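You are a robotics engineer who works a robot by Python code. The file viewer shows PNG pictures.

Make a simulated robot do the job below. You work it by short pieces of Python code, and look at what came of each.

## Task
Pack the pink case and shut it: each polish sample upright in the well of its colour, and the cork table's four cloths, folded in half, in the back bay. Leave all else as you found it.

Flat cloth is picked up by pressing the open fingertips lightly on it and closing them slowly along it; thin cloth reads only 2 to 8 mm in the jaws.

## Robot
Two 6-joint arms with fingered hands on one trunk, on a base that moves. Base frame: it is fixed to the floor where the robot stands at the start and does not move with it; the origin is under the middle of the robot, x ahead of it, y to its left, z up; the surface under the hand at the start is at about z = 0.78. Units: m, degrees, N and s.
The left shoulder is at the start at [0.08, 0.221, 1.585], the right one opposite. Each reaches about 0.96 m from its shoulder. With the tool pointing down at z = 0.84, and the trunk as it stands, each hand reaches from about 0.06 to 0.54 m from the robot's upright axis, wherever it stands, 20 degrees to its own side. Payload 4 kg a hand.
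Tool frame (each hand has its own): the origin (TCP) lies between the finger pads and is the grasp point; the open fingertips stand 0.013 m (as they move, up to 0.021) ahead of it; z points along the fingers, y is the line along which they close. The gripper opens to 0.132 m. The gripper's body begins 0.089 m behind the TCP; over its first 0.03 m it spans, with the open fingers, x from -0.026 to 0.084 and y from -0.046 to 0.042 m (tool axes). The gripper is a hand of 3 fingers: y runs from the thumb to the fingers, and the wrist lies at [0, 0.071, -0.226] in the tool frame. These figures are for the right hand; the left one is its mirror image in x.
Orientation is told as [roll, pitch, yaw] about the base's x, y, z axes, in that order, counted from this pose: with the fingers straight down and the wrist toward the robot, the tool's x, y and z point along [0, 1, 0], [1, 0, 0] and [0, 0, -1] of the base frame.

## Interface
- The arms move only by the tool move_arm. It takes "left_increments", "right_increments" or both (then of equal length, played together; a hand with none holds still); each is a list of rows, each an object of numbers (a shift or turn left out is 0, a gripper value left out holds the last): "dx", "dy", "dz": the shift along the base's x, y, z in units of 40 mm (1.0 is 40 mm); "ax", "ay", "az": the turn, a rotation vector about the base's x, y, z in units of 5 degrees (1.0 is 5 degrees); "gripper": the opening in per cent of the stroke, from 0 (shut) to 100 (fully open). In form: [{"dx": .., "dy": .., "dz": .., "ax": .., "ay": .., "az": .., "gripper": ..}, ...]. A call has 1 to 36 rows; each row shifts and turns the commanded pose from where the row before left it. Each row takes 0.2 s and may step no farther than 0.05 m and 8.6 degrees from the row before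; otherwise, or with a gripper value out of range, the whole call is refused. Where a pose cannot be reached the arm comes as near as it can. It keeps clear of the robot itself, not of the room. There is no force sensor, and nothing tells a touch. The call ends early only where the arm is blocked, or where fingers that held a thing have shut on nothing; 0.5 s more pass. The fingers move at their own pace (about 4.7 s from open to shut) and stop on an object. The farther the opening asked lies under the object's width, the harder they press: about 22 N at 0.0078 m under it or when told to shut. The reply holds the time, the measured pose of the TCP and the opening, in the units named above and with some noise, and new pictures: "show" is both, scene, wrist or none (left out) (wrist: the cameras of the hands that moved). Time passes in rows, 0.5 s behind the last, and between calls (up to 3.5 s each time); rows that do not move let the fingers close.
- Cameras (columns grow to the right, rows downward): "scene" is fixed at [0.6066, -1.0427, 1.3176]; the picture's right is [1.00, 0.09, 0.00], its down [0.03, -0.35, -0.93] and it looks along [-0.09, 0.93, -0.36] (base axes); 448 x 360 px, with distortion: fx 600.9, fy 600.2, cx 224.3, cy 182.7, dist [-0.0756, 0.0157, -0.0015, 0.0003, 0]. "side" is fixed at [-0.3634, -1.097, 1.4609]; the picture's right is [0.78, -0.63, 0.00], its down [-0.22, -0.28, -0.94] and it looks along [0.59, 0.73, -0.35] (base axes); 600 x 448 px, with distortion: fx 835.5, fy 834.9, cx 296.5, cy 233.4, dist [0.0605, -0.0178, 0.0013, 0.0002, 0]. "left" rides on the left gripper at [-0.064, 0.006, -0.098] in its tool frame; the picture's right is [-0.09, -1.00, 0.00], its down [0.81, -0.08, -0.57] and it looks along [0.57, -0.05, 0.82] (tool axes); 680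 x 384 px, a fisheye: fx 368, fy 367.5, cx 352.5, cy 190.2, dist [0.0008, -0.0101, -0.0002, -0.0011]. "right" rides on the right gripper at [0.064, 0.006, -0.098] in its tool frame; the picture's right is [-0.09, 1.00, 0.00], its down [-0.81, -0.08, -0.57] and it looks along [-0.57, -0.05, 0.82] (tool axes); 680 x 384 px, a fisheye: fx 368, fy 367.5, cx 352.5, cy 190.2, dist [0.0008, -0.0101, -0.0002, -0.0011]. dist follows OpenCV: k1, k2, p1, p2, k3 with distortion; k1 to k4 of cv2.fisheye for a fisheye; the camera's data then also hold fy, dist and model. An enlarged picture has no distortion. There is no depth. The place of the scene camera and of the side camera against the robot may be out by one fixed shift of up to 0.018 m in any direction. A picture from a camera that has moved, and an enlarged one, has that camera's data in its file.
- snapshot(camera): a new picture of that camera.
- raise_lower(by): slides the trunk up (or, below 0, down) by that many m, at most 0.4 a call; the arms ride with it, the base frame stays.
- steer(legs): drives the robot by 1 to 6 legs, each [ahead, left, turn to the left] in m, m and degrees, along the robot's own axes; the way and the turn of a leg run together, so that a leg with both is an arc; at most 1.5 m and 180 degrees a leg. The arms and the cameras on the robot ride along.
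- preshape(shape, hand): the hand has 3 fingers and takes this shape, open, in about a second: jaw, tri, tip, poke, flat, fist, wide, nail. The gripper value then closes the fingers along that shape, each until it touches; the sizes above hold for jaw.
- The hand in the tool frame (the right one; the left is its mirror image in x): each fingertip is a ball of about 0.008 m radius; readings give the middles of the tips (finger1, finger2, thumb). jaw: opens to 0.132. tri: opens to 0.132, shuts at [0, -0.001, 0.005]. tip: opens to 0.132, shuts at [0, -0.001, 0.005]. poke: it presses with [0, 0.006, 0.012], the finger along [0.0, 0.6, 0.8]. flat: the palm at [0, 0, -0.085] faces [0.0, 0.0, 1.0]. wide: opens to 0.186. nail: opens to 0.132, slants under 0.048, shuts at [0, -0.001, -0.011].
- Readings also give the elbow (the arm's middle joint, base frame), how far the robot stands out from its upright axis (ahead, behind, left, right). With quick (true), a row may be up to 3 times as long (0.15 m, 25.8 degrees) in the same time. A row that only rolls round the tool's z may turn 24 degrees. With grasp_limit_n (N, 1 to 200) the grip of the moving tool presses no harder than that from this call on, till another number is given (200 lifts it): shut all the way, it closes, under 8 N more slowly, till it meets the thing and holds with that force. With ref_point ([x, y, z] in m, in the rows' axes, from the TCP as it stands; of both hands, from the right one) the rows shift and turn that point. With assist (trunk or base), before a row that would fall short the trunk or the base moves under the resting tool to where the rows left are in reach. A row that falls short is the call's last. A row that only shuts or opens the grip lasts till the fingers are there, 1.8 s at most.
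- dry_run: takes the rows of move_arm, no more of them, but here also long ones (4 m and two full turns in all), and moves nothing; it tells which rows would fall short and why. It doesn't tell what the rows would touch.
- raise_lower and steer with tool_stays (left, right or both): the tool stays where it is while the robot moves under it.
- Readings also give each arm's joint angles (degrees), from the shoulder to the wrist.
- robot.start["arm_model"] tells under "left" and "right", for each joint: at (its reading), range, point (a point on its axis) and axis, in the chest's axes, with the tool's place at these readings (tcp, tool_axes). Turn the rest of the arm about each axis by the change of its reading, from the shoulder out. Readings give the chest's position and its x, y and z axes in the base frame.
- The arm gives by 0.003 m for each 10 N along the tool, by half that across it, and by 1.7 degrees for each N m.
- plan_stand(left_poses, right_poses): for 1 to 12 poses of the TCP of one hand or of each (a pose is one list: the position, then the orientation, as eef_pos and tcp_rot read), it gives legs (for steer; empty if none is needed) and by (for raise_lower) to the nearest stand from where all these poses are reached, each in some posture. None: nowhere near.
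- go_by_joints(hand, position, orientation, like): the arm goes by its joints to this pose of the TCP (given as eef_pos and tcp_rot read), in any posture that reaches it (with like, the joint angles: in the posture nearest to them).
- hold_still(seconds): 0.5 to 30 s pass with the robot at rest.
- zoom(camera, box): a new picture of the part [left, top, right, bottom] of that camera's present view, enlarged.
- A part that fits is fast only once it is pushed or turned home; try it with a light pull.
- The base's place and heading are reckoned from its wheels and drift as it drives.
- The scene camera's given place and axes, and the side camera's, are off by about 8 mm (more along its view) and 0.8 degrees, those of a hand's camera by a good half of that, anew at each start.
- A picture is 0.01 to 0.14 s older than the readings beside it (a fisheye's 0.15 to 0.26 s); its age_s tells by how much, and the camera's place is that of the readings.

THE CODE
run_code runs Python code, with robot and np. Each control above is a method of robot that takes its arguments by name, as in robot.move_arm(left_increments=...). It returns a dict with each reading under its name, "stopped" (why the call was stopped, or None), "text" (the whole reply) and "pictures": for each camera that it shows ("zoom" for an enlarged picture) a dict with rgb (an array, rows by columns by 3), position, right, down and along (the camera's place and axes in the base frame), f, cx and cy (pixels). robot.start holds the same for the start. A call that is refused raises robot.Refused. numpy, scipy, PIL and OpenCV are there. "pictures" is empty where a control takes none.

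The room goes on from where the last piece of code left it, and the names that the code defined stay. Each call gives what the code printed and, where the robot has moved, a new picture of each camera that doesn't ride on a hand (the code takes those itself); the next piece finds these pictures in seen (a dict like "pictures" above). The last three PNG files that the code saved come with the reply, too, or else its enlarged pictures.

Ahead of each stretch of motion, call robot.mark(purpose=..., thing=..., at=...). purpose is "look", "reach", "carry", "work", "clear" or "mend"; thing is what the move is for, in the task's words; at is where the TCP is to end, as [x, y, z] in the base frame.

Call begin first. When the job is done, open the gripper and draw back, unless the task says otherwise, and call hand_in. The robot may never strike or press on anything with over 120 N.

Request:
begin()

```text
The code runs in /workdir/runs/start0.
time: 0.0
left_eef_pos: [0.5384, 0.1785, 0.9015]
left_tcp_rot: [0.2, 0.2, -0.1]
left_width: 0.1317
left_shape: jaw
left_fingertips: [[-0.0122, 0.074, 0.0054], [0.0117, 0.0733, 0.0043], [0.0002, -0.0752, 0.0045]]
left_joint angles: [-4.7, 29.5, 0.0, 41.2, 3.0, -110.6, 4.7]
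left_elbow: [0.297, 0.203, 1.278]
right_eef_pos: [0.5748, -0.264, 0.9482]
right_tcp_rot: [0.0, 0.1, 0.0]
right_width: 0.1317
right_shape: jaw
right_fingertips: [[0.012, 0.0732, 0.0045], [-0.0119, 0.0741, 0.005], [-0.0003, -0.0746, 0.004]]
right_joint angles: [4.4, 34.0, 0.0, 42.0, -3.1, -115.8, -4.7]
right_elbow: [0.32, -0.239, 1.296]
trunk travel left (down, up): [-0.838, 0.002]
robot x, y, heading: [-0.0014, 0.0025, -0.3]
stands out: [0.7, 0.29, 0.3, 0.31]
chest position: [0.0051, -0.0004, 1.5853]
chest axes: [[1.0, 0.0, -0.0032], [0.0, 1.0, 0.0003], [0.0032, -0.0003, 1.0]]
at 0 s; pictures: scene, side
```

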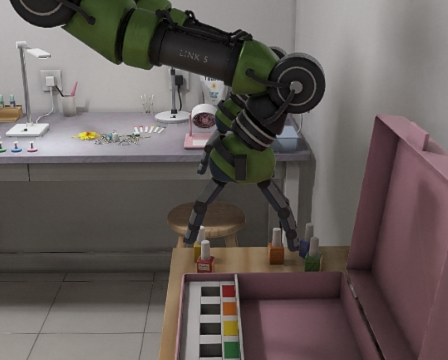

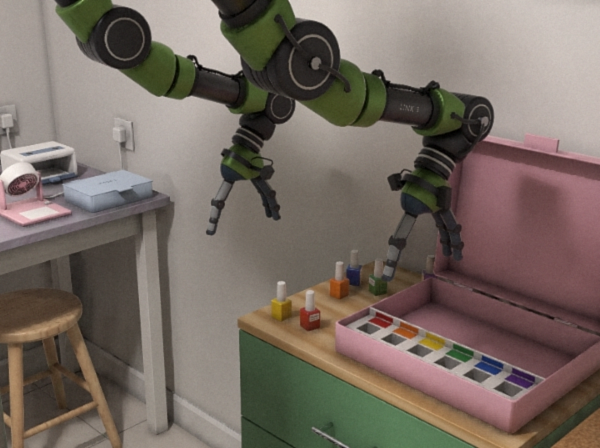

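```python
from PIL import Image
import json
print(robot.start.keys())
def save(p,name,scale=1):
    im=Image.fromarray(np.asarray(p['rgb']).astype(np.uint8))
    if scale!=1: im=im.resize((int(im.width*scale),int(im.height*scale)),Image.LANCZOS)
    im.save(name)
P={}
for c in ['left','right','scene','side']:
    r=robot.snapshot(camera=c)
    P[c]=r['pictures'][c]
    print(c,{k:v for k,v in P[c].items() if k!='rgb'})
save(P['left'],'l.png',1.5);save(P['right'],'r.png',1.5)
print(robot.start['arm_model'])
```

```text
dict_keys(['stopped', 'text', 'time', 'left_eef_pos', 'left_tcp_rot', 'left_width', 'left_shape', 'left_fingertips', 'left_joint angles', 'left_elbow', 'right_eef_pos', 'right_tcp_rot', 'right_width', 'right_shape', 'right_fingertips', 'right_joint angles', 'right_elbow', 'trunk travel left (down, up)', 'robot x, y, heading', 'stands out', 'chest position', 'chest axes', 'pictures', 'arm_model'])
left {'position': array([0.5435, 0.1146, 0.9995]), 'right': array([-0.9958, -0.0918,  0.0031]), 'down': array([-0.0732,  0.8133,  0.5772]), 'along': array([-0.0554,  0.5745, -0.8165]), 'f': 368.0, 'cx': 352.5, 'cy': 190.2, 'fy': 367.5, 'dist': array([ 0.0008, -0.0101, -0.0002, -0.0011]), 'model': 'fisheye', 'age_s': 0.2}
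right {'position': array([ 0.5813, -0.199 ,  1.046 ]), 'right': array([ 0.9957, -0.0924, -0.0012]), 'down': array([-0.0749, -0.8142,  0.5757]), 'along': array([-0.0542, -0.5732, -0.8176]), 'f': 368.0, 'cx': 352.5, 'cy': 190.2, 'fy': 367.5, 'dist': array([ 0.0008, -0.0101, -0.0002, -0.0011]), 'model': 'fisheye', 'age_s': 0.222}
scene {'position': array([ 0.6066, -1.0427,  1.3176]), 'right': array([0.9955, 0.0949, 0.    ]), 'down': array([ 0.0338, -0.354 , -0.9346]), 'along': array([-0.0887,  0.9304, -0.3556]), 'f': 600.9, 'cx': 224.3, 'cy': 182.7, 'fy': 600.2, 'dist': array([-0.0756,  0.0157, -0.0015,  0.0003,  0.    ]), 'model': 'radial', 'age_s': 0.068}
side {'position': array([-0.3634, -1.097 ,  1.4609]), 'right': array([ 0.7788, -0.6272,  0.    ]), 'down': array([-0.2216, -0.2752, -0.9355]), 'along': array([ 0.5868,  0.7286, -0.3533]), 'f': 835.5, 'cx': 296.5, 'cy': 233.4, 'fy': 834.9, 'dist': array([ 0.0605, -0.0178,  0.0013,  0.0002,  0.    ]), 'model': 'radial', 'age_s': 0.089}
{'left': {'at': [-4.66, 29.51, 0.0, 41.19, 3.01, -110.61, 4.69], 'range': [[-107.0, 107.0], [-66.0, 124.0], [0.0, 0.0], [2.0, 147.0], [-164.0, 164.0], [-115.0, 115.0], [-172.0, 172.0]], 'point': [[0.0745, 0.2213, 0.1039], [0.0749, 0.2212, 0.0003], [0.1304, 0.2167, -0.0974], [0.2929, 0.2035, -0.3066], [0.3836, 0.1961, -0.3783], [0.6026, 0.1783, -0.4544], [0.5578, 0.1785, -0.5082]], 'axis': [[-0.0032, 0.0003, 1.0], [-0.0812, -0.9967, 0.0], [0.0, 0.0, 0.0], [-0.0812, -0.9967, 0.0], [-0.9418, 0.0767, 0.3274], [-0.0639, -0.9967, 0.0496], [0.6406, -0.0028, 0.7679]], 'slides': [False, False, False, False, False, False, False], 'tcp': [0.5326, 0.179, -0.6803], 'tool_axes': [[0.0012, 1.0, 0.0027], [1.0, -0.0012, 0.0029], [0.0029, 0.0027, -1.0]]}, 'right': {'at': [4.37, 33.96, 0.0, 42.02, -3.11, -115.76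, -4.71], 'range': [[-107.0, 107.0], [-66.0, 124.0], [0.0, 0.0], [2.0, 147.0], [-164.0, 164.0], [-115.0, 115.0], [-172.0, 172.0]], 'point': [[0.0745, -0.2204, 0.1041], [0.0749, -0.2204, 0.0004], [0.1378, -0.2252, -0.0927], [0.3161, -0.2389, -0.2886], [0.413, -0.2463, -0.3516], [0.6382, -0.2635, -0.4072], [0.5934, -0.2635, -0.461]], 'axis': [[0.0032, -0.0003, -1.0], [-0.0762, -0.9971, 0.0], [0.0, 0.0, 0.0], [-0.0762, -0.9971, 0.0], [0.9682, -0.074, -0.239], [-0.0632, -0.9966, 0.0527], [-0.6389, -0.0002, -0.7693]], 'slides': [False, False, False, False, False, False, False], 'tcp': [0.5686, -0.2635, -0.6331], 'tool_axes': [[0.0, 1.0, -0.0003], [1.0, 0.0, 0.0051], [0.0051, -0.0003, -1.0]]}}
at 0 s; pictures: l.png, r.png
```

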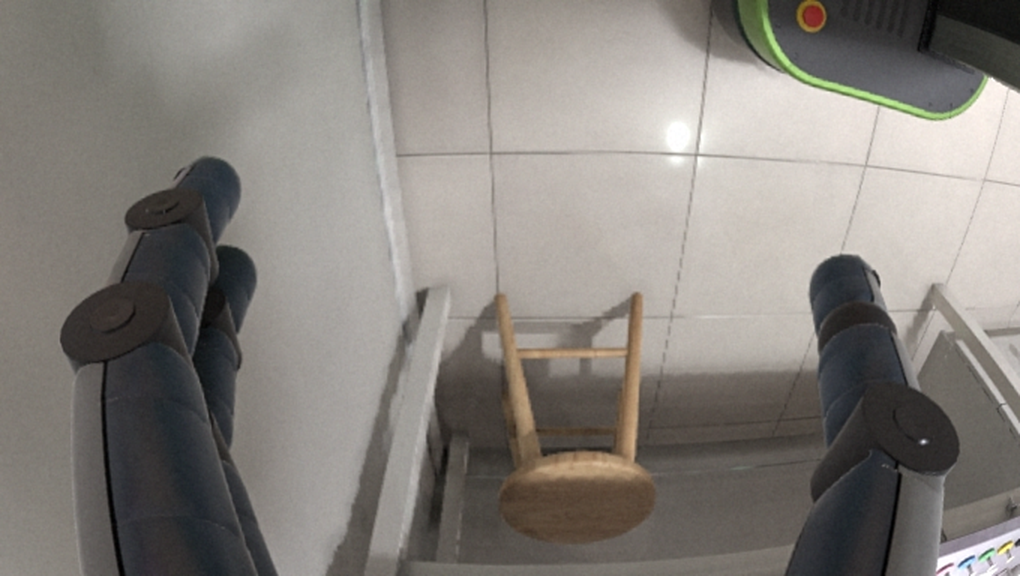

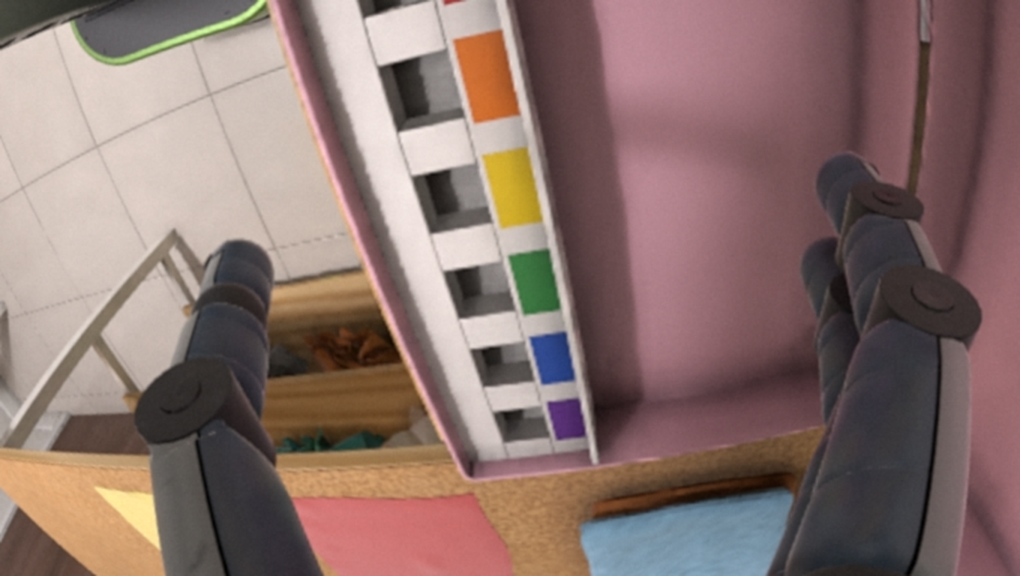

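```python
z=robot.zoom(camera='side',box=[230,220,450,385]);Z1=z['pictures']['zoom'];save(Z1,'a.png');print(Z1['rgb'].shape,{k:v for k,v in Z1.items() if k!='rgb'})
z=robot.zoom(camera='side',box=[320,220,600,448]);Z2=z['pictures']['zoom'];save(Z2,'b.png')
z=robot.zoom(camera='scene',box=[160,200,360,360]);Z3=z['pictures']['zoom'];save(Z3,'c.png');print(Z3['rgb'].shape)
```

```text
(447, 600, 3) {'position': array([-0.3634, -1.097 ,  1.4609]), 'right': array([ 0.7788, -0.6272,  0.    ]), 'down': array([-0.2216, -0.2752, -0.9355]), 'along': array([ 0.5868,  0.7286, -0.3533]), 'f': 2267.4, 'cx': 182.3, 'cy': 36.2, 'age_s': 0.089}
(358, 448, 3)
at 0 s; pictures: a.png, b.png, c.png
```

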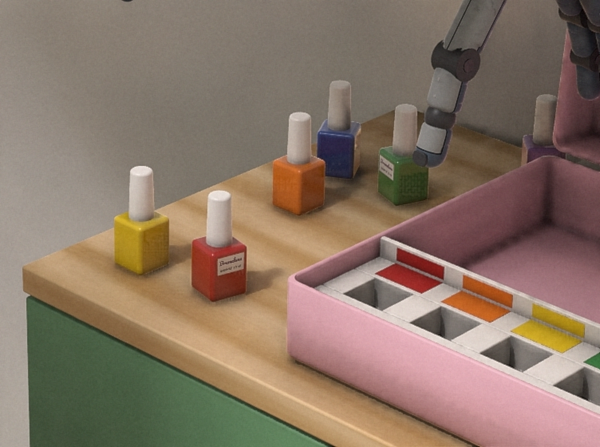

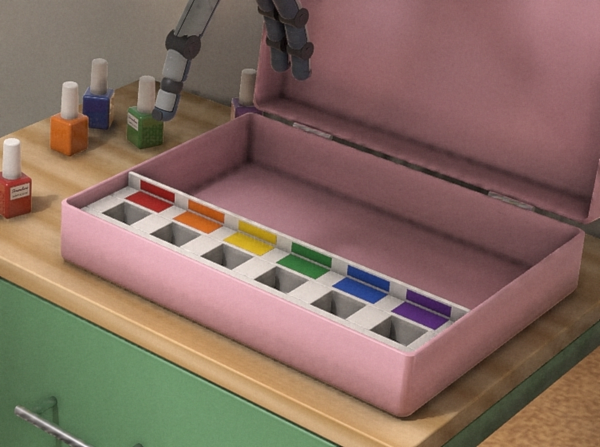

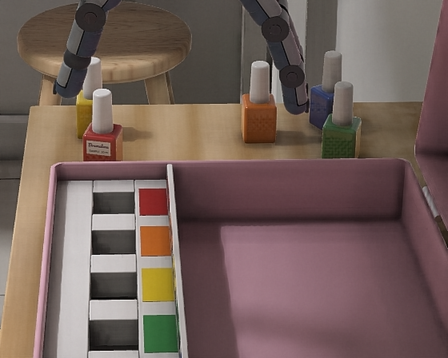

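```python
import cv2
from scipy.spatial.transform import Rotation as Rot
np.set_printoptions(precision=4,suppress=True)
def Rm(p): return np.stack([p['right'],p['down'],p['along']],axis=1)
def Km(p): return np.array([[p['f'],0,p['cx']],[0,p.get('fy',p['f']),p['cy']],[0,0,1.]])
def ray(p,u,v):
    pt=np.array([[[u,v]]],float)
    if p.get('model')=='fisheye':
        x=(u-p['cx'])/p['f'];y=(v-p['cy'])/p['fy'];td=np.hypot(x,y);k=p['dist'];t=td
        for _ in range(20): t=td/(1+k[0]*t**2+k[1]*t**4+k[2]*t**6+k[3]*t**8)
        d=np.array([np.sin(t)*x/max(td,1e-9),np.sin(t)*y/max(td,1e-9),np.cos(t)])
    elif 'dist' in p:
        q=cv2.undistortPoints(pt,Km(p),np.array(p['dist'],float))[0,0];d=np.array([q[0],q[1],1])
    else: d=np.array([(u-p['cx'])/p['f'],(v-p['cy'])/p['f'],1])
    d=Rm(p)@d;return d/np.linalg.norm(d)
def proj(p,X):
    X=np.atleast_2d(np.array(X,float));c=(X-p['position'])@Rm(p)
    if p.get('model')=='fisheye':
        r=np.hypot(c[:,0],c[:,1]);t=np.arctan2(r,c[:,2]);k=p['dist'];td=t*(1+k[0]*t**2+k[1]*t**4+k[2]*t**6+k[3]*t**8)
        return np.stack([p['cx']+p['f']*td*c[:,0]/np.maximum(r,1e-9),p['cy']+p['fy']*td*c[:,1]/np.maximum(r,1e-9)],1)
    if 'dist' in p:
        return cv2.projectPoints(c,np.zeros(3),np.zeros(3),Km(p),np.array(p['dist'],float))[0][:,0]
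    return np.stack([p['cx']+p['f']*c[:,0]/c[:,2],p['cy']+p['f']*c[:,1]/c[:,2]],1)
def onz(p,u,v,z):
    d=ray(p,u,v);return p['position']+d*(z-p['position'][2])/d[2]
def tri(*obs):
    A=np.zeros((3,3));b=np.zeros(3)
    for p,u,v in obs:
        d=ray(p,u,v);M=np.eye(3)-np.outer(d,d);A+=M;b+=M@p['position']
    X=np.linalg.solve(A,b)
    return X,[round(float(np.linalg.norm(np.cross(X-p['position'],ray(p,u,v)))),4) for p,u,v in obs]
for n,a,b in [('yellow',(141,169),(93,60)),('red',(219,194),(102,92)),('orange',(300,116),(260,63)),('blue',(340,84),(332,54)),('green',(406,107),(344,84))]:
    print(n,tri((Z1,*a),(Z3,*b)))
print('case FL top',tri((Z1,290,277),(Z3,53,163)))
print('case BL top',tri((Z1,548,156),(Z3,406,160)))
print('dresser FL',tri((Z1,24,267),(Z3,30,106)))
z=robot.zoom(camera='side',box=[380,220,480,300]);Z4=z['pictures']['zoom'];save(Z4,'a.png')
z=robot.zoom(camera='side',box=[420,110,600,260]);Z5=z['pictures']['zoom'];save(Z5,'b.png')
z=robot.zoom(camera='scene',box=[300,100,448,240]);Z6=z['pictures']['zoom'];save(Z6,'c.png')
```

```text
yellow (array([ 0.4673, -0.0252,  0.8469]), [0.0086, 0.0086])
red (array([ 0.4826, -0.0867,  0.8472]), [0.0079, 0.0079])
orange (array([ 0.6083, -0.0227,  0.848 ]), [0.0074, 0.0074])
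blue (array([0.6693, 0.0029, 0.8478]), [0.008, 0.008])
green (array([ 0.6767, -0.0571,  0.8482]), [0.0072, 0.0072])
case FL top (array([ 0.458 , -0.1837,  0.8349]), [0.0072, 0.0072])
case BL top (array([ 0.7188, -0.1529,  0.833 ]), [0.0063, 0.0063])
dresser FL (array([0.4033, 0.0192, 0.7781]), [0.0088, 0.0088])
at 0 s; pictures: a.png, b.png, c.png
```

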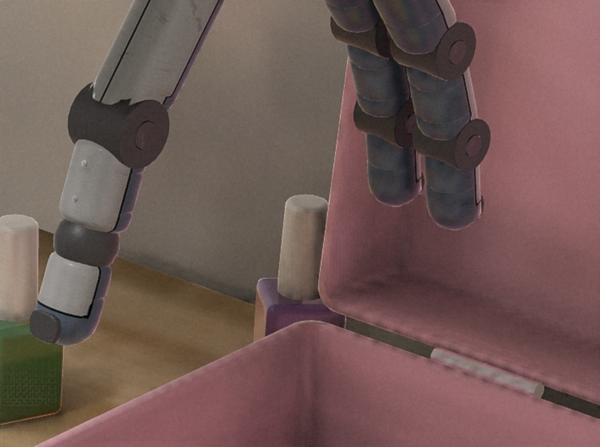

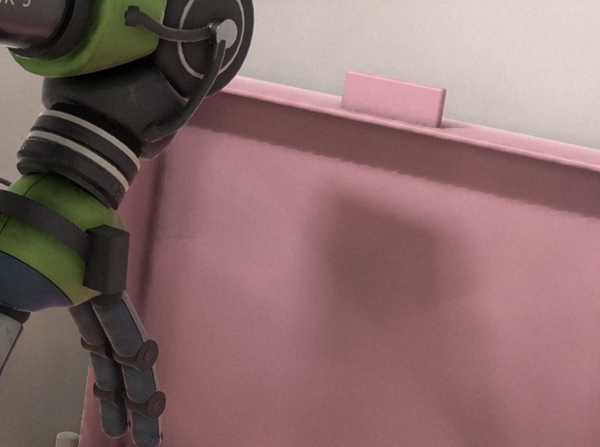

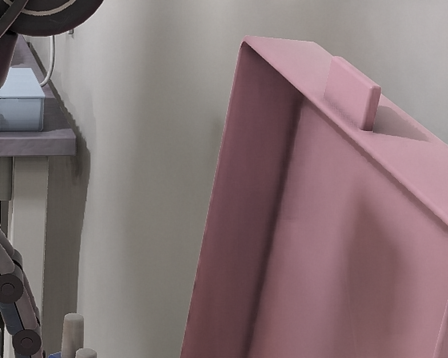

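```python
R0=np.array([[0,1,0],[1,0,0],[0,0,-1.]])
def Rtool(rpy): return Rot.from_euler('xyz',rpy,degrees=True).as_matrix()@R0
def rpy_of(R): return Rot.from_matrix(R@R0.T).as_euler('xyz',degrees=True)
S=robot.start
def tips(s,h): return np.array(s[h+'_eef_pos'])+np.array(s[h+'_fingertips'])@Rtool(s[h+'_tcp_rot']).T
from PIL import ImageDraw
def mark(p,pts,name,scale=1,r=3,lines=None,crop=None):
    im=Image.fromarray(np.asarray(p['rgb']).astype(np.uint8));im=im.resize((int(im.width*scale),int(im.height*scale)),Image.BICUBIC);d=ImageDraw.Draw(im)
    if pts is not None and len(pts):
      for u,v in proj(p,pts):
        u=(u+.5)*scale;v=(v+.5)*scale;d.ellipse([u-r,v-r,u+r,v+r],outline=(0,255,0))
    for L in (lines or []):
        L=np.array(L,float);Q=np.concatenate([np.linspace(L[i],L[i+1],12) for i in range(len(L)-1)]);q=(proj(p,Q)+.5)*scale
        d.line([tuple(x) for x in q],fill=(0,255,255),width=1)
    if crop is not None: im=im.crop([int(c*scale) for c in crop])
    im.save(name)
T=np.vstack([tips(S,'right'),tips(S,'left')])
print('purple',onz(Z4,306,203,0.848))
print('base front',[onz(P['left'],u/1.5,v/1.5,0.25) for u,v in [(780,70),(930,118),(745,20)]],[onz(P['right'],u/1.5,v/1.5,0.25) for u,v in [(120,62),(260,15)]])
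print('wall',[onz(P['left'],u/1.5,v/1.5,0.0) for u,v in [(397,155),(415,280),(385,20)]])
mark(Z4,T,'a.png',1.5);mark(Z3,T,'b.png',2);mark(P['right'],T[:3],'c.png',1.5)
```

```text
purple [ 0.7781 -0.0939  0.848 ]
base front [array([0.1659, 0.2293, 0.25  ]), array([-0.1462,  0.2389,  0.25  ]), array([0.2367, 0.1684, 0.25  ])] [array([-0.1263, -0.2257,  0.25  ]), array([ 0.1736, -0.2266,  0.25  ])]
wall [array([0.762 , 0.5288, 0.    ]), array([0.7299, 0.8262, 0.    ]), array([0.7855, 0.2609, 0.    ])]
at 0 s; pictures: a.png, b.png, c.png
```

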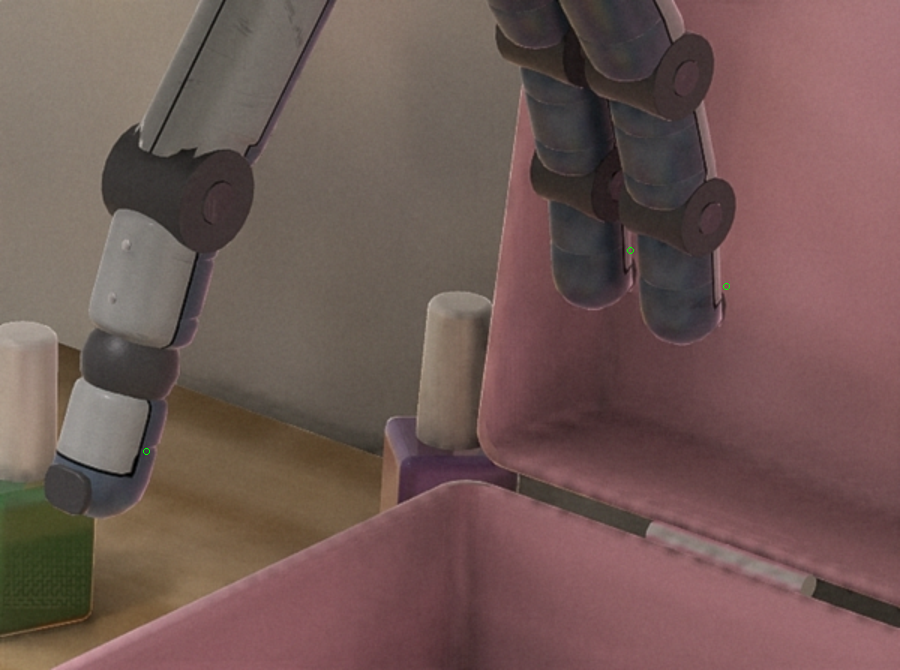

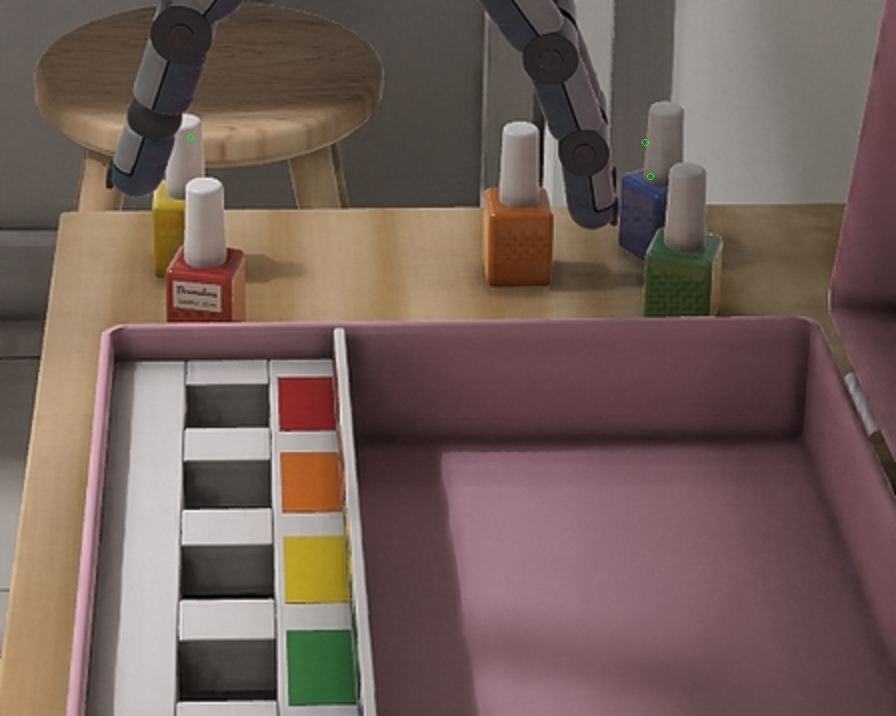

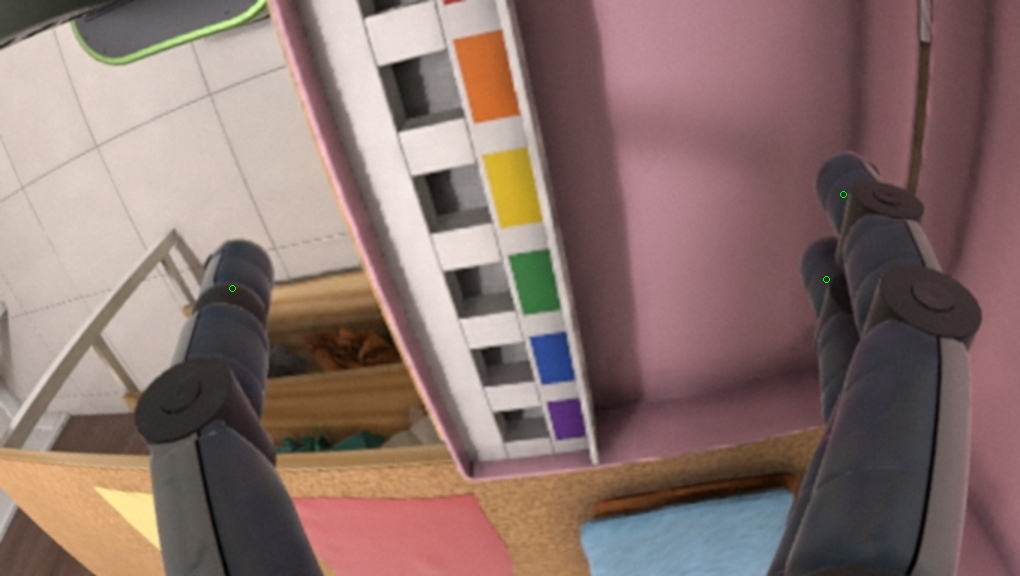

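```python
def zoom(c,box):
    p=robot.zoom(camera=c,box=box)['pictures']['zoom'];p['cam']=c;return p
def grid(p,name,scale=1.5,step=50,crop=None):
    a=np.asarray(p['rgb']).astype(np.uint8);x0,y0,x1,y1=crop or (0,0,a.shape[1],a.shape[0])
    im=Image.fromarray(a[y0:y1,x0:x1]);im=im.resize((int(im.width*scale),int(im.height*scale)),Image.BICUBIC);d=ImageDraw.Draw(im)
    for u in range(-(-x0//step)*step,x1,step):
        X=(u-x0+.5)*scale;d.line([X,0,X,6],fill=(0,255,0));d.text((X+2,6),str(u),fill=(0,255,0))
    for v in range(-(-y0//step)*step,y1,step):
        Y=(v-y0+.5)*scale;d.line([0,Y,6,Y],fill=(0,255,0));d.text((8,Y-5),str(v),fill=(0,255,0))
    im.save(name)
Z7=zoom('side',[180,170,300,260]);save(Z7,'a.png')
Z8=zoom('side',[335,295,555,420]);save(Z8,'b.png',2)
Z9=zoom('scene',[170,260,295,360]);save(Z9,'c.png',2)
print(Z7['rgb'].shape,Z8['rgb'].shape,Z9['rgb'].shape)
```

```text
(447, 600, 3) (447, 600, 3) (358, 448, 3)
at 0 s; pictures: a.png, b.png, c.png
```

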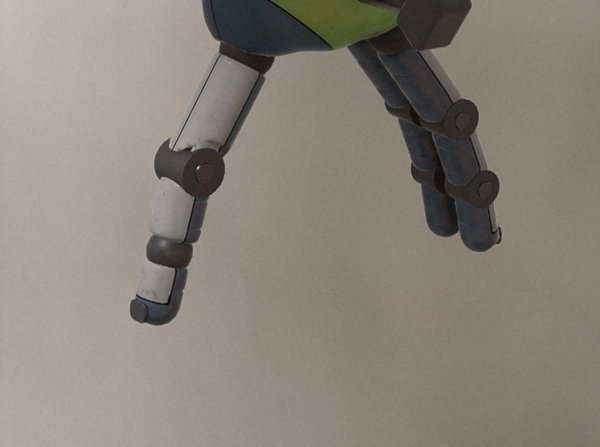

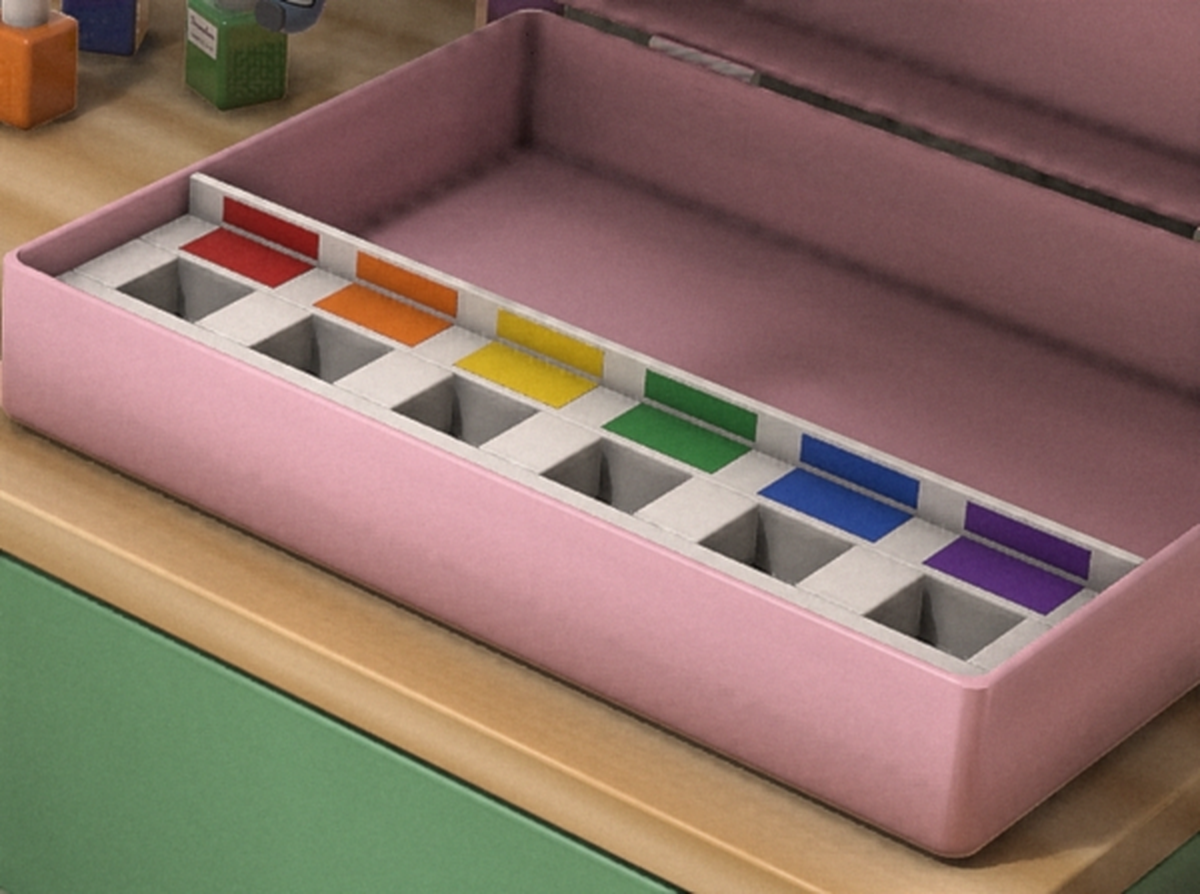

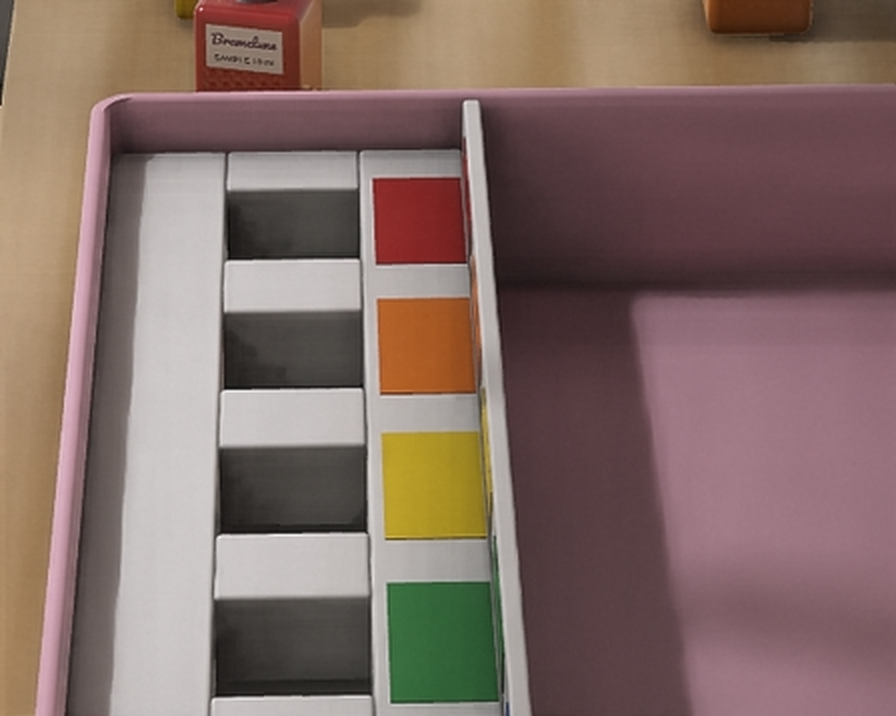

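```python
Z10=zoom('right',[200,0,440,180]);save(Z10,'a.png',2)
Z11=zoom('right',[240,160,480,340]);save(Z11,'b.png',2)
Z12=zoom('scene',[170,205,330,285]);save(Z12,'c.png',2)
print(Z10['rgb'].shape,{k:v for k,v in Z10.items() if k!='rgb'},Z12['rgb'].shape)
```

```text
(680, 680, 3) {'position': array([ 0.5813, -0.199 ,  1.046 ]), 'right': array([ 0.9957, -0.0924, -0.0012]), 'down': array([-0.0749, -0.8142,  0.5757]), 'along': array([-0.0542, -0.5732, -0.8176]), 'f': 898.5, 'cx': 439.4, 'cy': 626.7, 'age_s': 0.222, 'cam': 'right'} (358, 448, 3)
at 0 s; pictures: a.png, b.png, c.png
```

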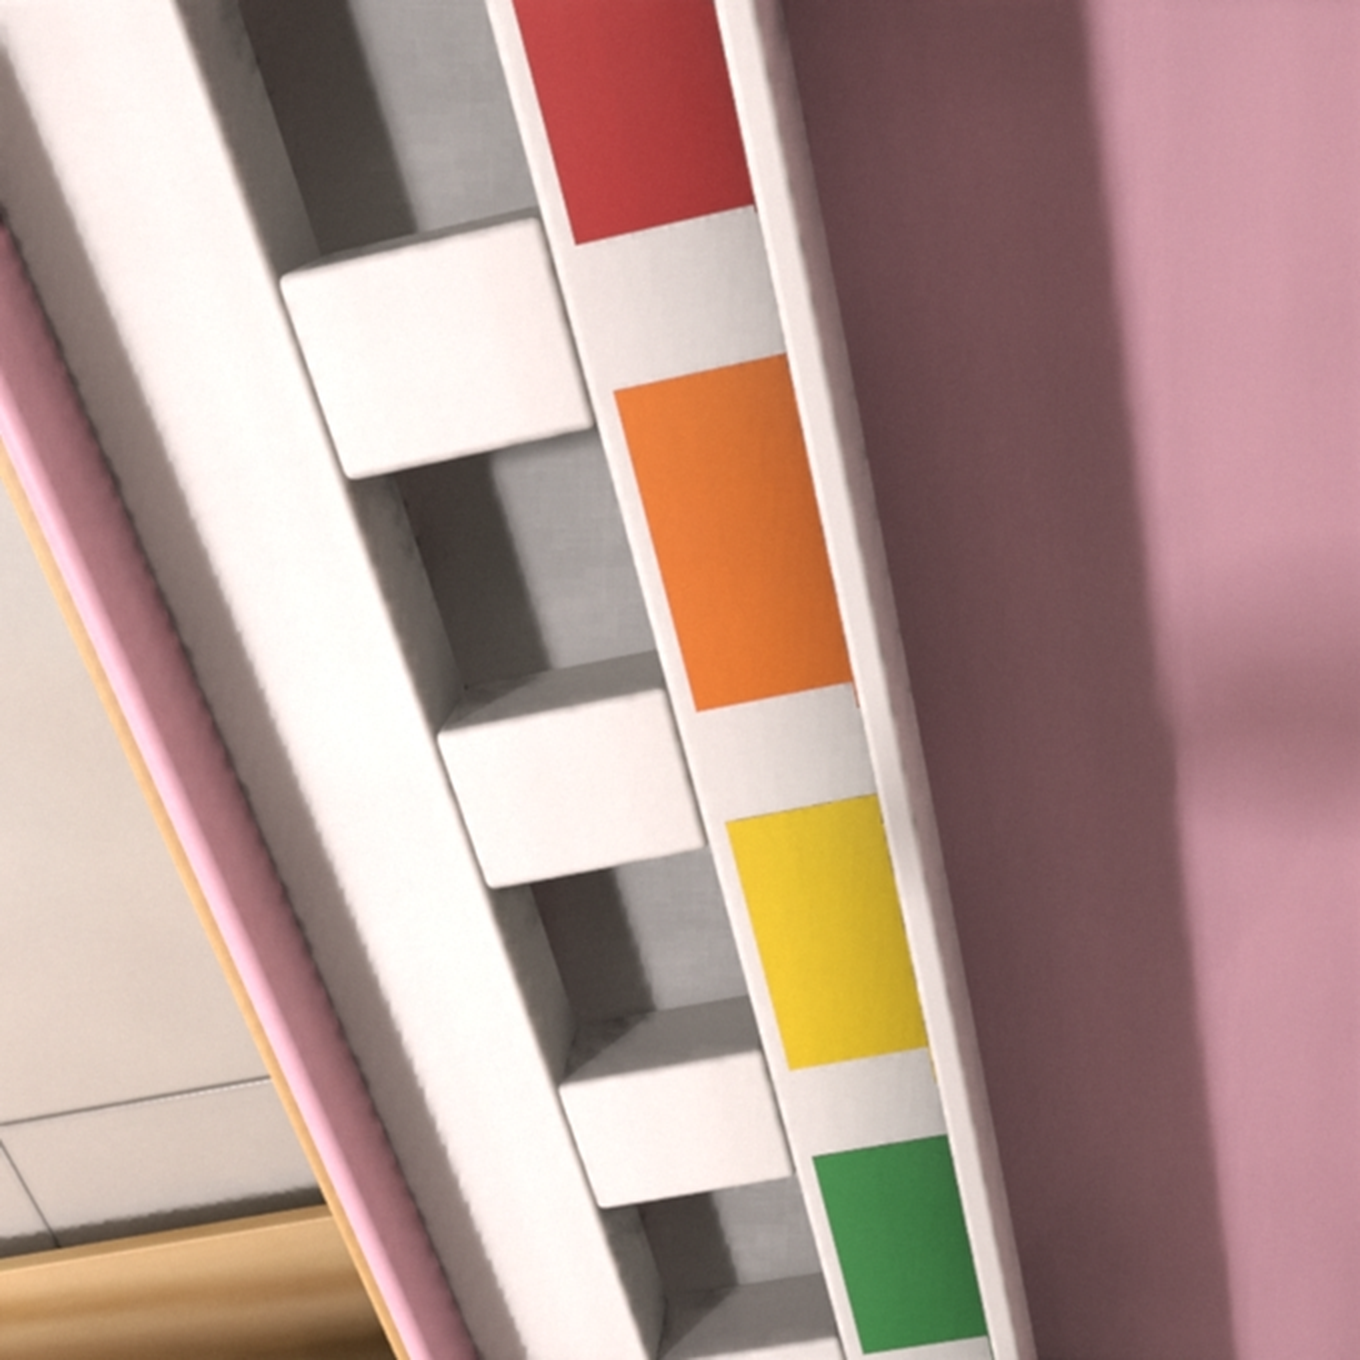

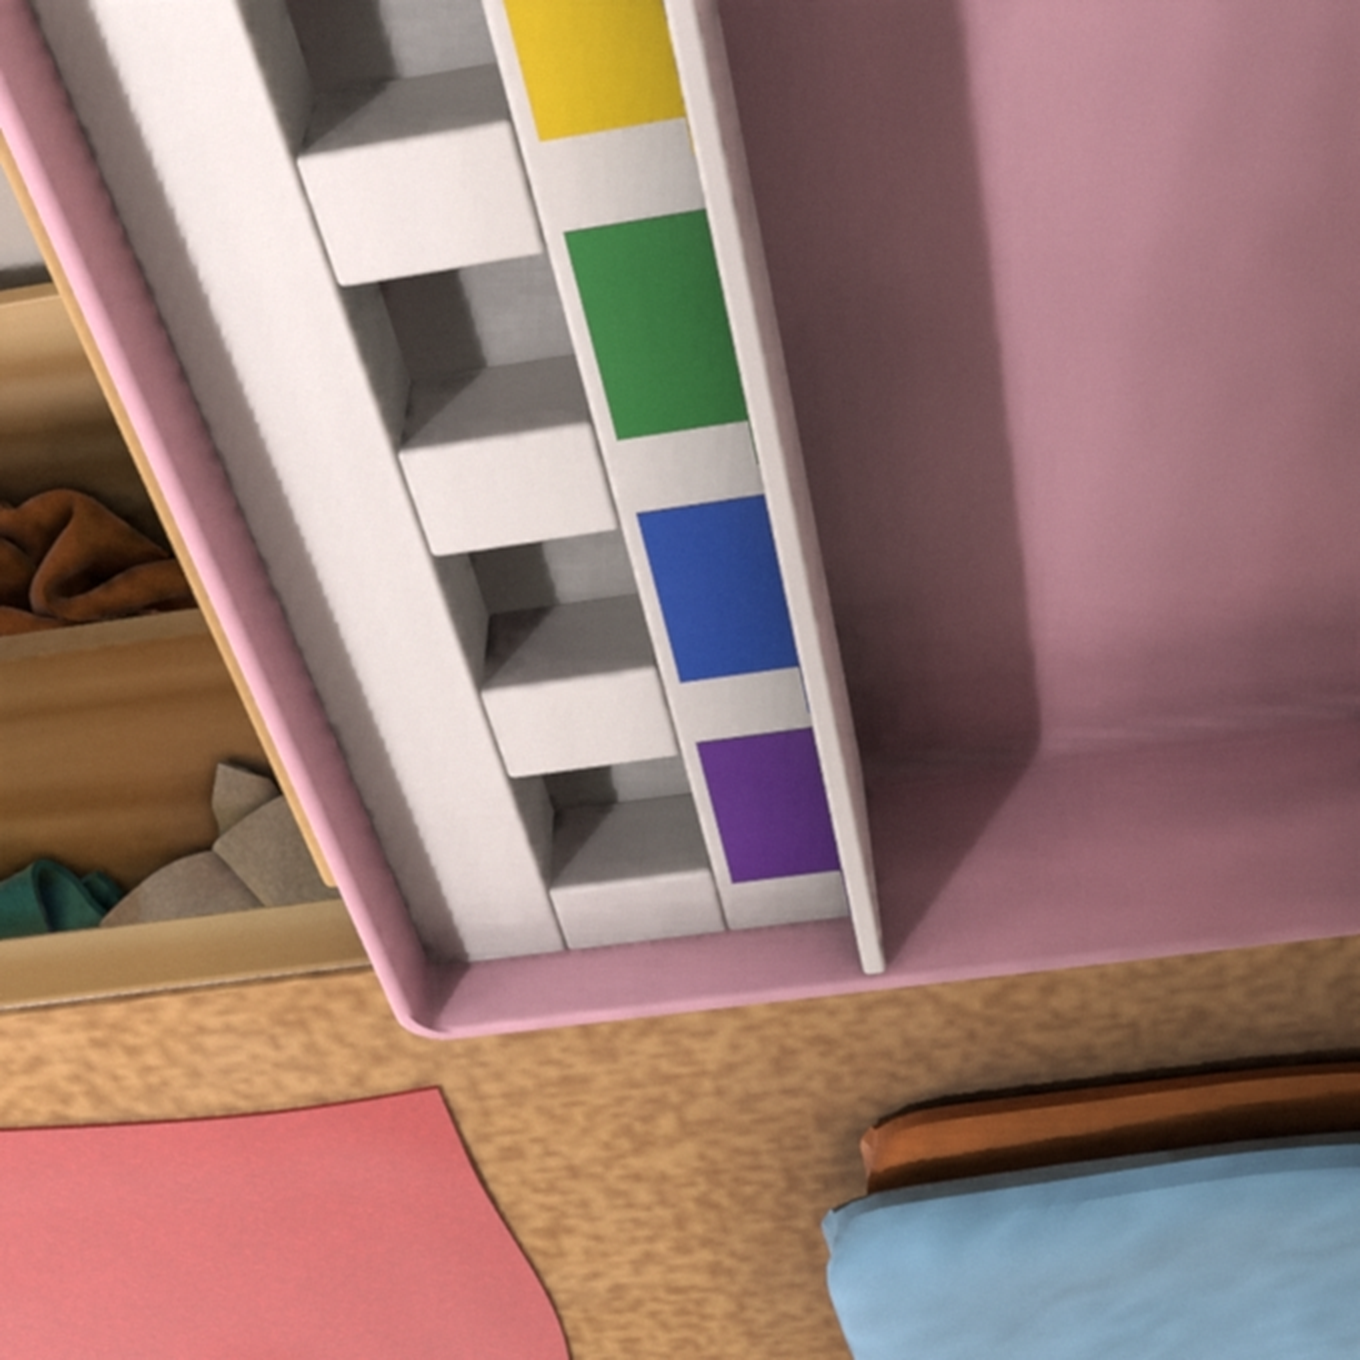

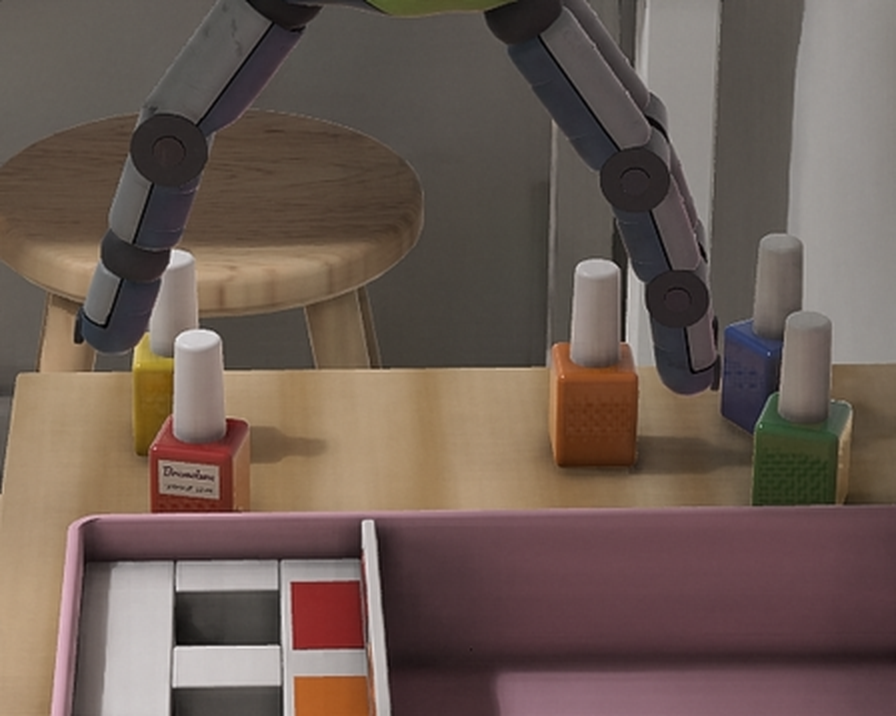

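```python
Z13=zoom('right',[110,130,210,230]);Z14=zoom('right',[510,90,620,210])
Z15=zoom('left',[510,140,610,240]);Z16=zoom('left',[90,90,200,210])
def cat(ps,name,scale=1):
    ims=[np.asarray(p['rgb']).astype(np.uint8) for p in ps];h=max(i.shape[0] for i in ims)
    a=np.hstack([np.pad(i,((0,h-i.shape[0]),(0,0),(0,0))) for i in ims]);save({'rgb':a},name,scale)
cat([Z13,Z14],'a.png');cat([Z15,Z16],'b.png')
print(proj(Z13,T[2]),proj(Z14,T[:2]),proj(Z15,T[5]),proj(Z16,T[3:5]))
```

```text
[[338.8356 410.5592]] [[275.6641 270.0513]
 [205.8367 523.8798]] [[231.5919 328.8775]] [[344.5522 237.9376]
 [428.719  512.8309]]
at 0 s; pictures: a.png, b.png
```

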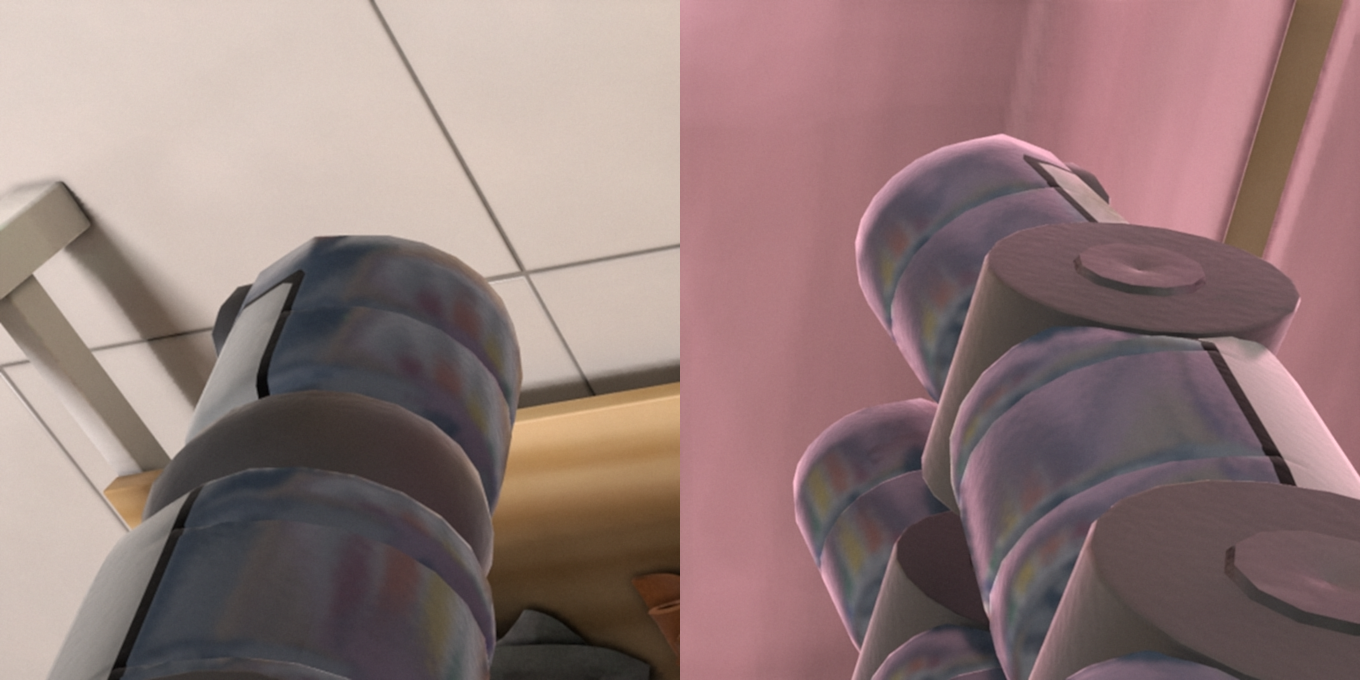

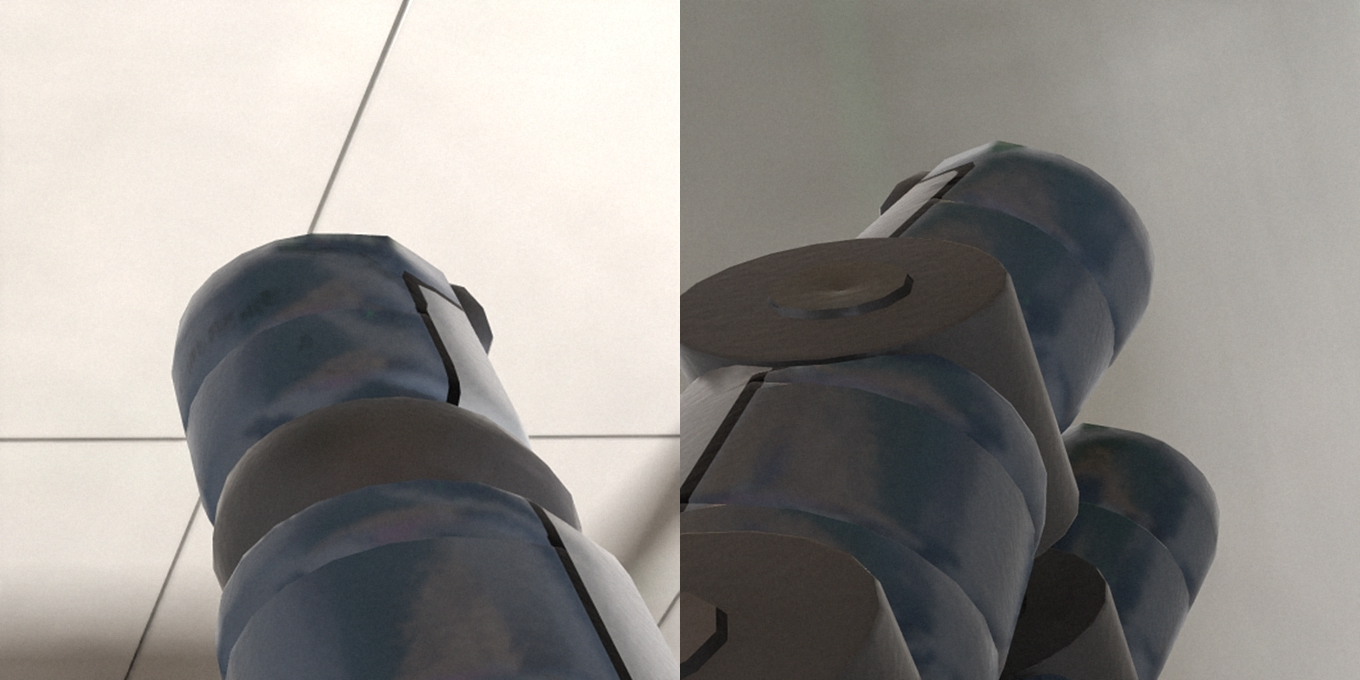

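```python
from scipy.optimize import least_squares
for c in P: P[c]['cam']=c
for p in (Z1,Z2,Z4,Z5,Z7,Z8): p['cam']='side'
for p in (Z3,Z6,Z9,Z12): p['cam']='scene'
CAL={c:np.zeros(6) for c in ['scene','side','left','right']}
def corr(p,cal=None):
    if p.get('corrected'): return p
    x=(cal or CAL)[p['cam']];R=Rm(p);q=dict(p);R2=R@Rot.from_rotvec(x[3:]).as_matrix()
    q['position']=p['position']+R@x[:3];q['right'],q['down'],q['along']=R2[:,0],R2[:,1],R2[:,2];q['corrected']=True
    return q
OBS=[];KN={}
def ob(p,s,d,sig=1.0):
    for k,(u,v) in d.items(): OBS.append((p,k,(u+.5)/s-.5,(v+.5)/s-.5,sig))
for i,k in enumerate(['rf1','rf2','rth','lf1','lf2','lth']): KN[k]=T[i]
ob(Z8,2,dict(rL=(181,248),rR=(273,288),oL=(314,305),oR=(412,346),yL=(454,364),yR=(558,407),gL=(601,426),gR=(711,473),bL=(757,493),bR=(873,542),pL=(922,563),pR=(1044,614),div=(197,175)),0.8)
ob(Z9,2,dict(rL=(373,179),rR=(376,264),oL=(377,299),oR=(381,393),yL=(382,433),yR=(386,538),gL=(387,583),gR=(392,702),div=(471,102)),0.8)
ob(Z10,2,dict(rR=(576,244),oL=(614,391),oR=(697,711),yL=(726,822),yR=(790,1069),gL=(813,1157),gR=(862,1353)),0.8)
ob(Z11,2,dict(yR=(540,141),gL=(564,233),gR=(618,439),bL=(637,513),bR=(681,682),pL=(696,743),pR=(732,883)),0.8)
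ob(Z4,1.5,dict(rth=(104,480),rf1=(590,272),rf2=(678,305)),4)
ob(Z7,1,dict(lth=(159,303),lf1=(443,218),lf2=(478,232)),3)
ob(Z12,2,dict(rth=(111,325),rf2=(685,365)),2)
ob(Z13,1,dict(rth=(375,375)),15);ob(Z14,1,dict(rf1=(305,248),rf2=(228,502)),15)
ob(Z15,1,dict(lth=(318,375)),15);ob(Z16,1,dict(lf2=(348,255),lf1=(430,525)),15)
ob(Z1,1,dict(Y=(141,169),Rr=(219,194),O=(300,116),B=(340,84),G=(406,107)),1)
ob(Z12,2,dict(Rr=(198,337),O=(597,267),B=(780,241),G=(808,319)),1)
def BA(verbose=True):
    global CAL,PTS
    names=sorted({o[1] for o in OBS if o[1] not in KN and sum(q[1]==o[1] for q in OBS)>1});cams=list(CAL)
    O=[o for o in OBS if o[1] in KN or o[1] in names]
    X0=[tri(*[(corr(o[0]),o[2],o[3]) for o in O if o[1]==n])[0] for n in names]
    x0=np.concatenate([CAL[c] for c in cams]+X0)
    def res(x):
        cal={c:x[6*i:6*i+6] for i,c in enumerate(cams)};pts=dict(KN);pts.update({n:x[24+3*i:27+3*i] for i,n in enumerate(names)});r=[];cc={}
        for p,k,u,v,s in O:
            if id(p) not in cc: cc[id(p)]=corr(p,cal)
            r+=list((proj(cc[id(p)],pts[k])[0]-[u,v])/s)
        for c in cams:
            f=c in('scene','side');r+=list(cal[c][:3]/(0.012 if f else 0.003))+list(cal[c][3:]/np.radians(0.6 if f else 0.4))
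        return np.array(r)
    s=least_squares(res,x0,x_scale=0.01);x=s.x
    CAL={c:x[6*i:6*i+6] for i,c in enumerate(cams)};PTS={n:x[24+3*i:27+3*i] for i,n in enumerate(names)}
    if verbose:
        print('rms',np.sqrt(np.mean(s.fun**2)))
        for c in cams: print(c,CAL[c][:3],np.degrees(CAL[c][3:]))
        for n in names: print(n,PTS[n])
        print('big',[(O[i][0]['cam'],O[i][1],s.fun[2*i:2*i+2].round(1)) for i in range(len(O)) if np.abs(s.fun[2*i:2*i+2]).max()>2])
print(T)
BA()
```

```text
[[ 0.648  -0.252   0.9436]
 [ 0.6489 -0.2759  0.9431]
 [ 0.5002 -0.2643  0.9443]
 [ 0.6124  0.1662  0.8958]
 [ 0.6117  0.1901  0.897 ]
 [ 0.4632  0.1788  0.8973]]
rms 2.7851709363761556
scene [ 0.0116 -0.0011 -0.0088] [0.7075 0.4656 0.4044]
side [ 0.0027 -0.0099 -0.0043] [-0.255   0.2053 -0.0787]
left [-0.0011 -0.0029  0.0008] [-0.1442 -0.5536 -0.2809]
right [-0.0024  0.0019 -0.0008] [-0.1179  0.1109 -0.2176]
B [0.6907 0.0152 0.8498]
G [ 0.6968 -0.047   0.8502]
O [ 0.628  -0.0113  0.8499]
Rr [ 0.4998 -0.0761  0.8502]
bL [ 0.5618 -0.393   0.822 ]
bR [ 0.5659 -0.4307  0.8222]
div [ 0.561  -0.1667  0.835 ]
gL [ 0.5561 -0.3402  0.8224]
gR [ 0.5601 -0.3778  0.8223]
oL [ 0.5448 -0.2352  0.8225]
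oR [ 0.5488 -0.2726  0.8226]
pL [ 0.5674 -0.446   0.822 ]
pR [ 0.5714 -0.4833  0.8222]
rL [ 0.5392 -0.1829  0.8227]
rR [ 0.5431 -0.2202  0.8225]
yL [ 0.5505 -0.2876  0.8225]
yR [ 0.5545 -0.3251  0.8226]
big [('side', 'lf1', array([12.2,  5.4])), ('side', 'lf2', array([-11.7,  -5.1])), ('left', 'lth', array([-2.8, -0.3])), ('left', 'lf2', array([ 7.2, 19. ])), ('left', 'lf1', array([ -3.7, -17.1]))]
at 0 s; pictures: none, as the robot has not moved
```

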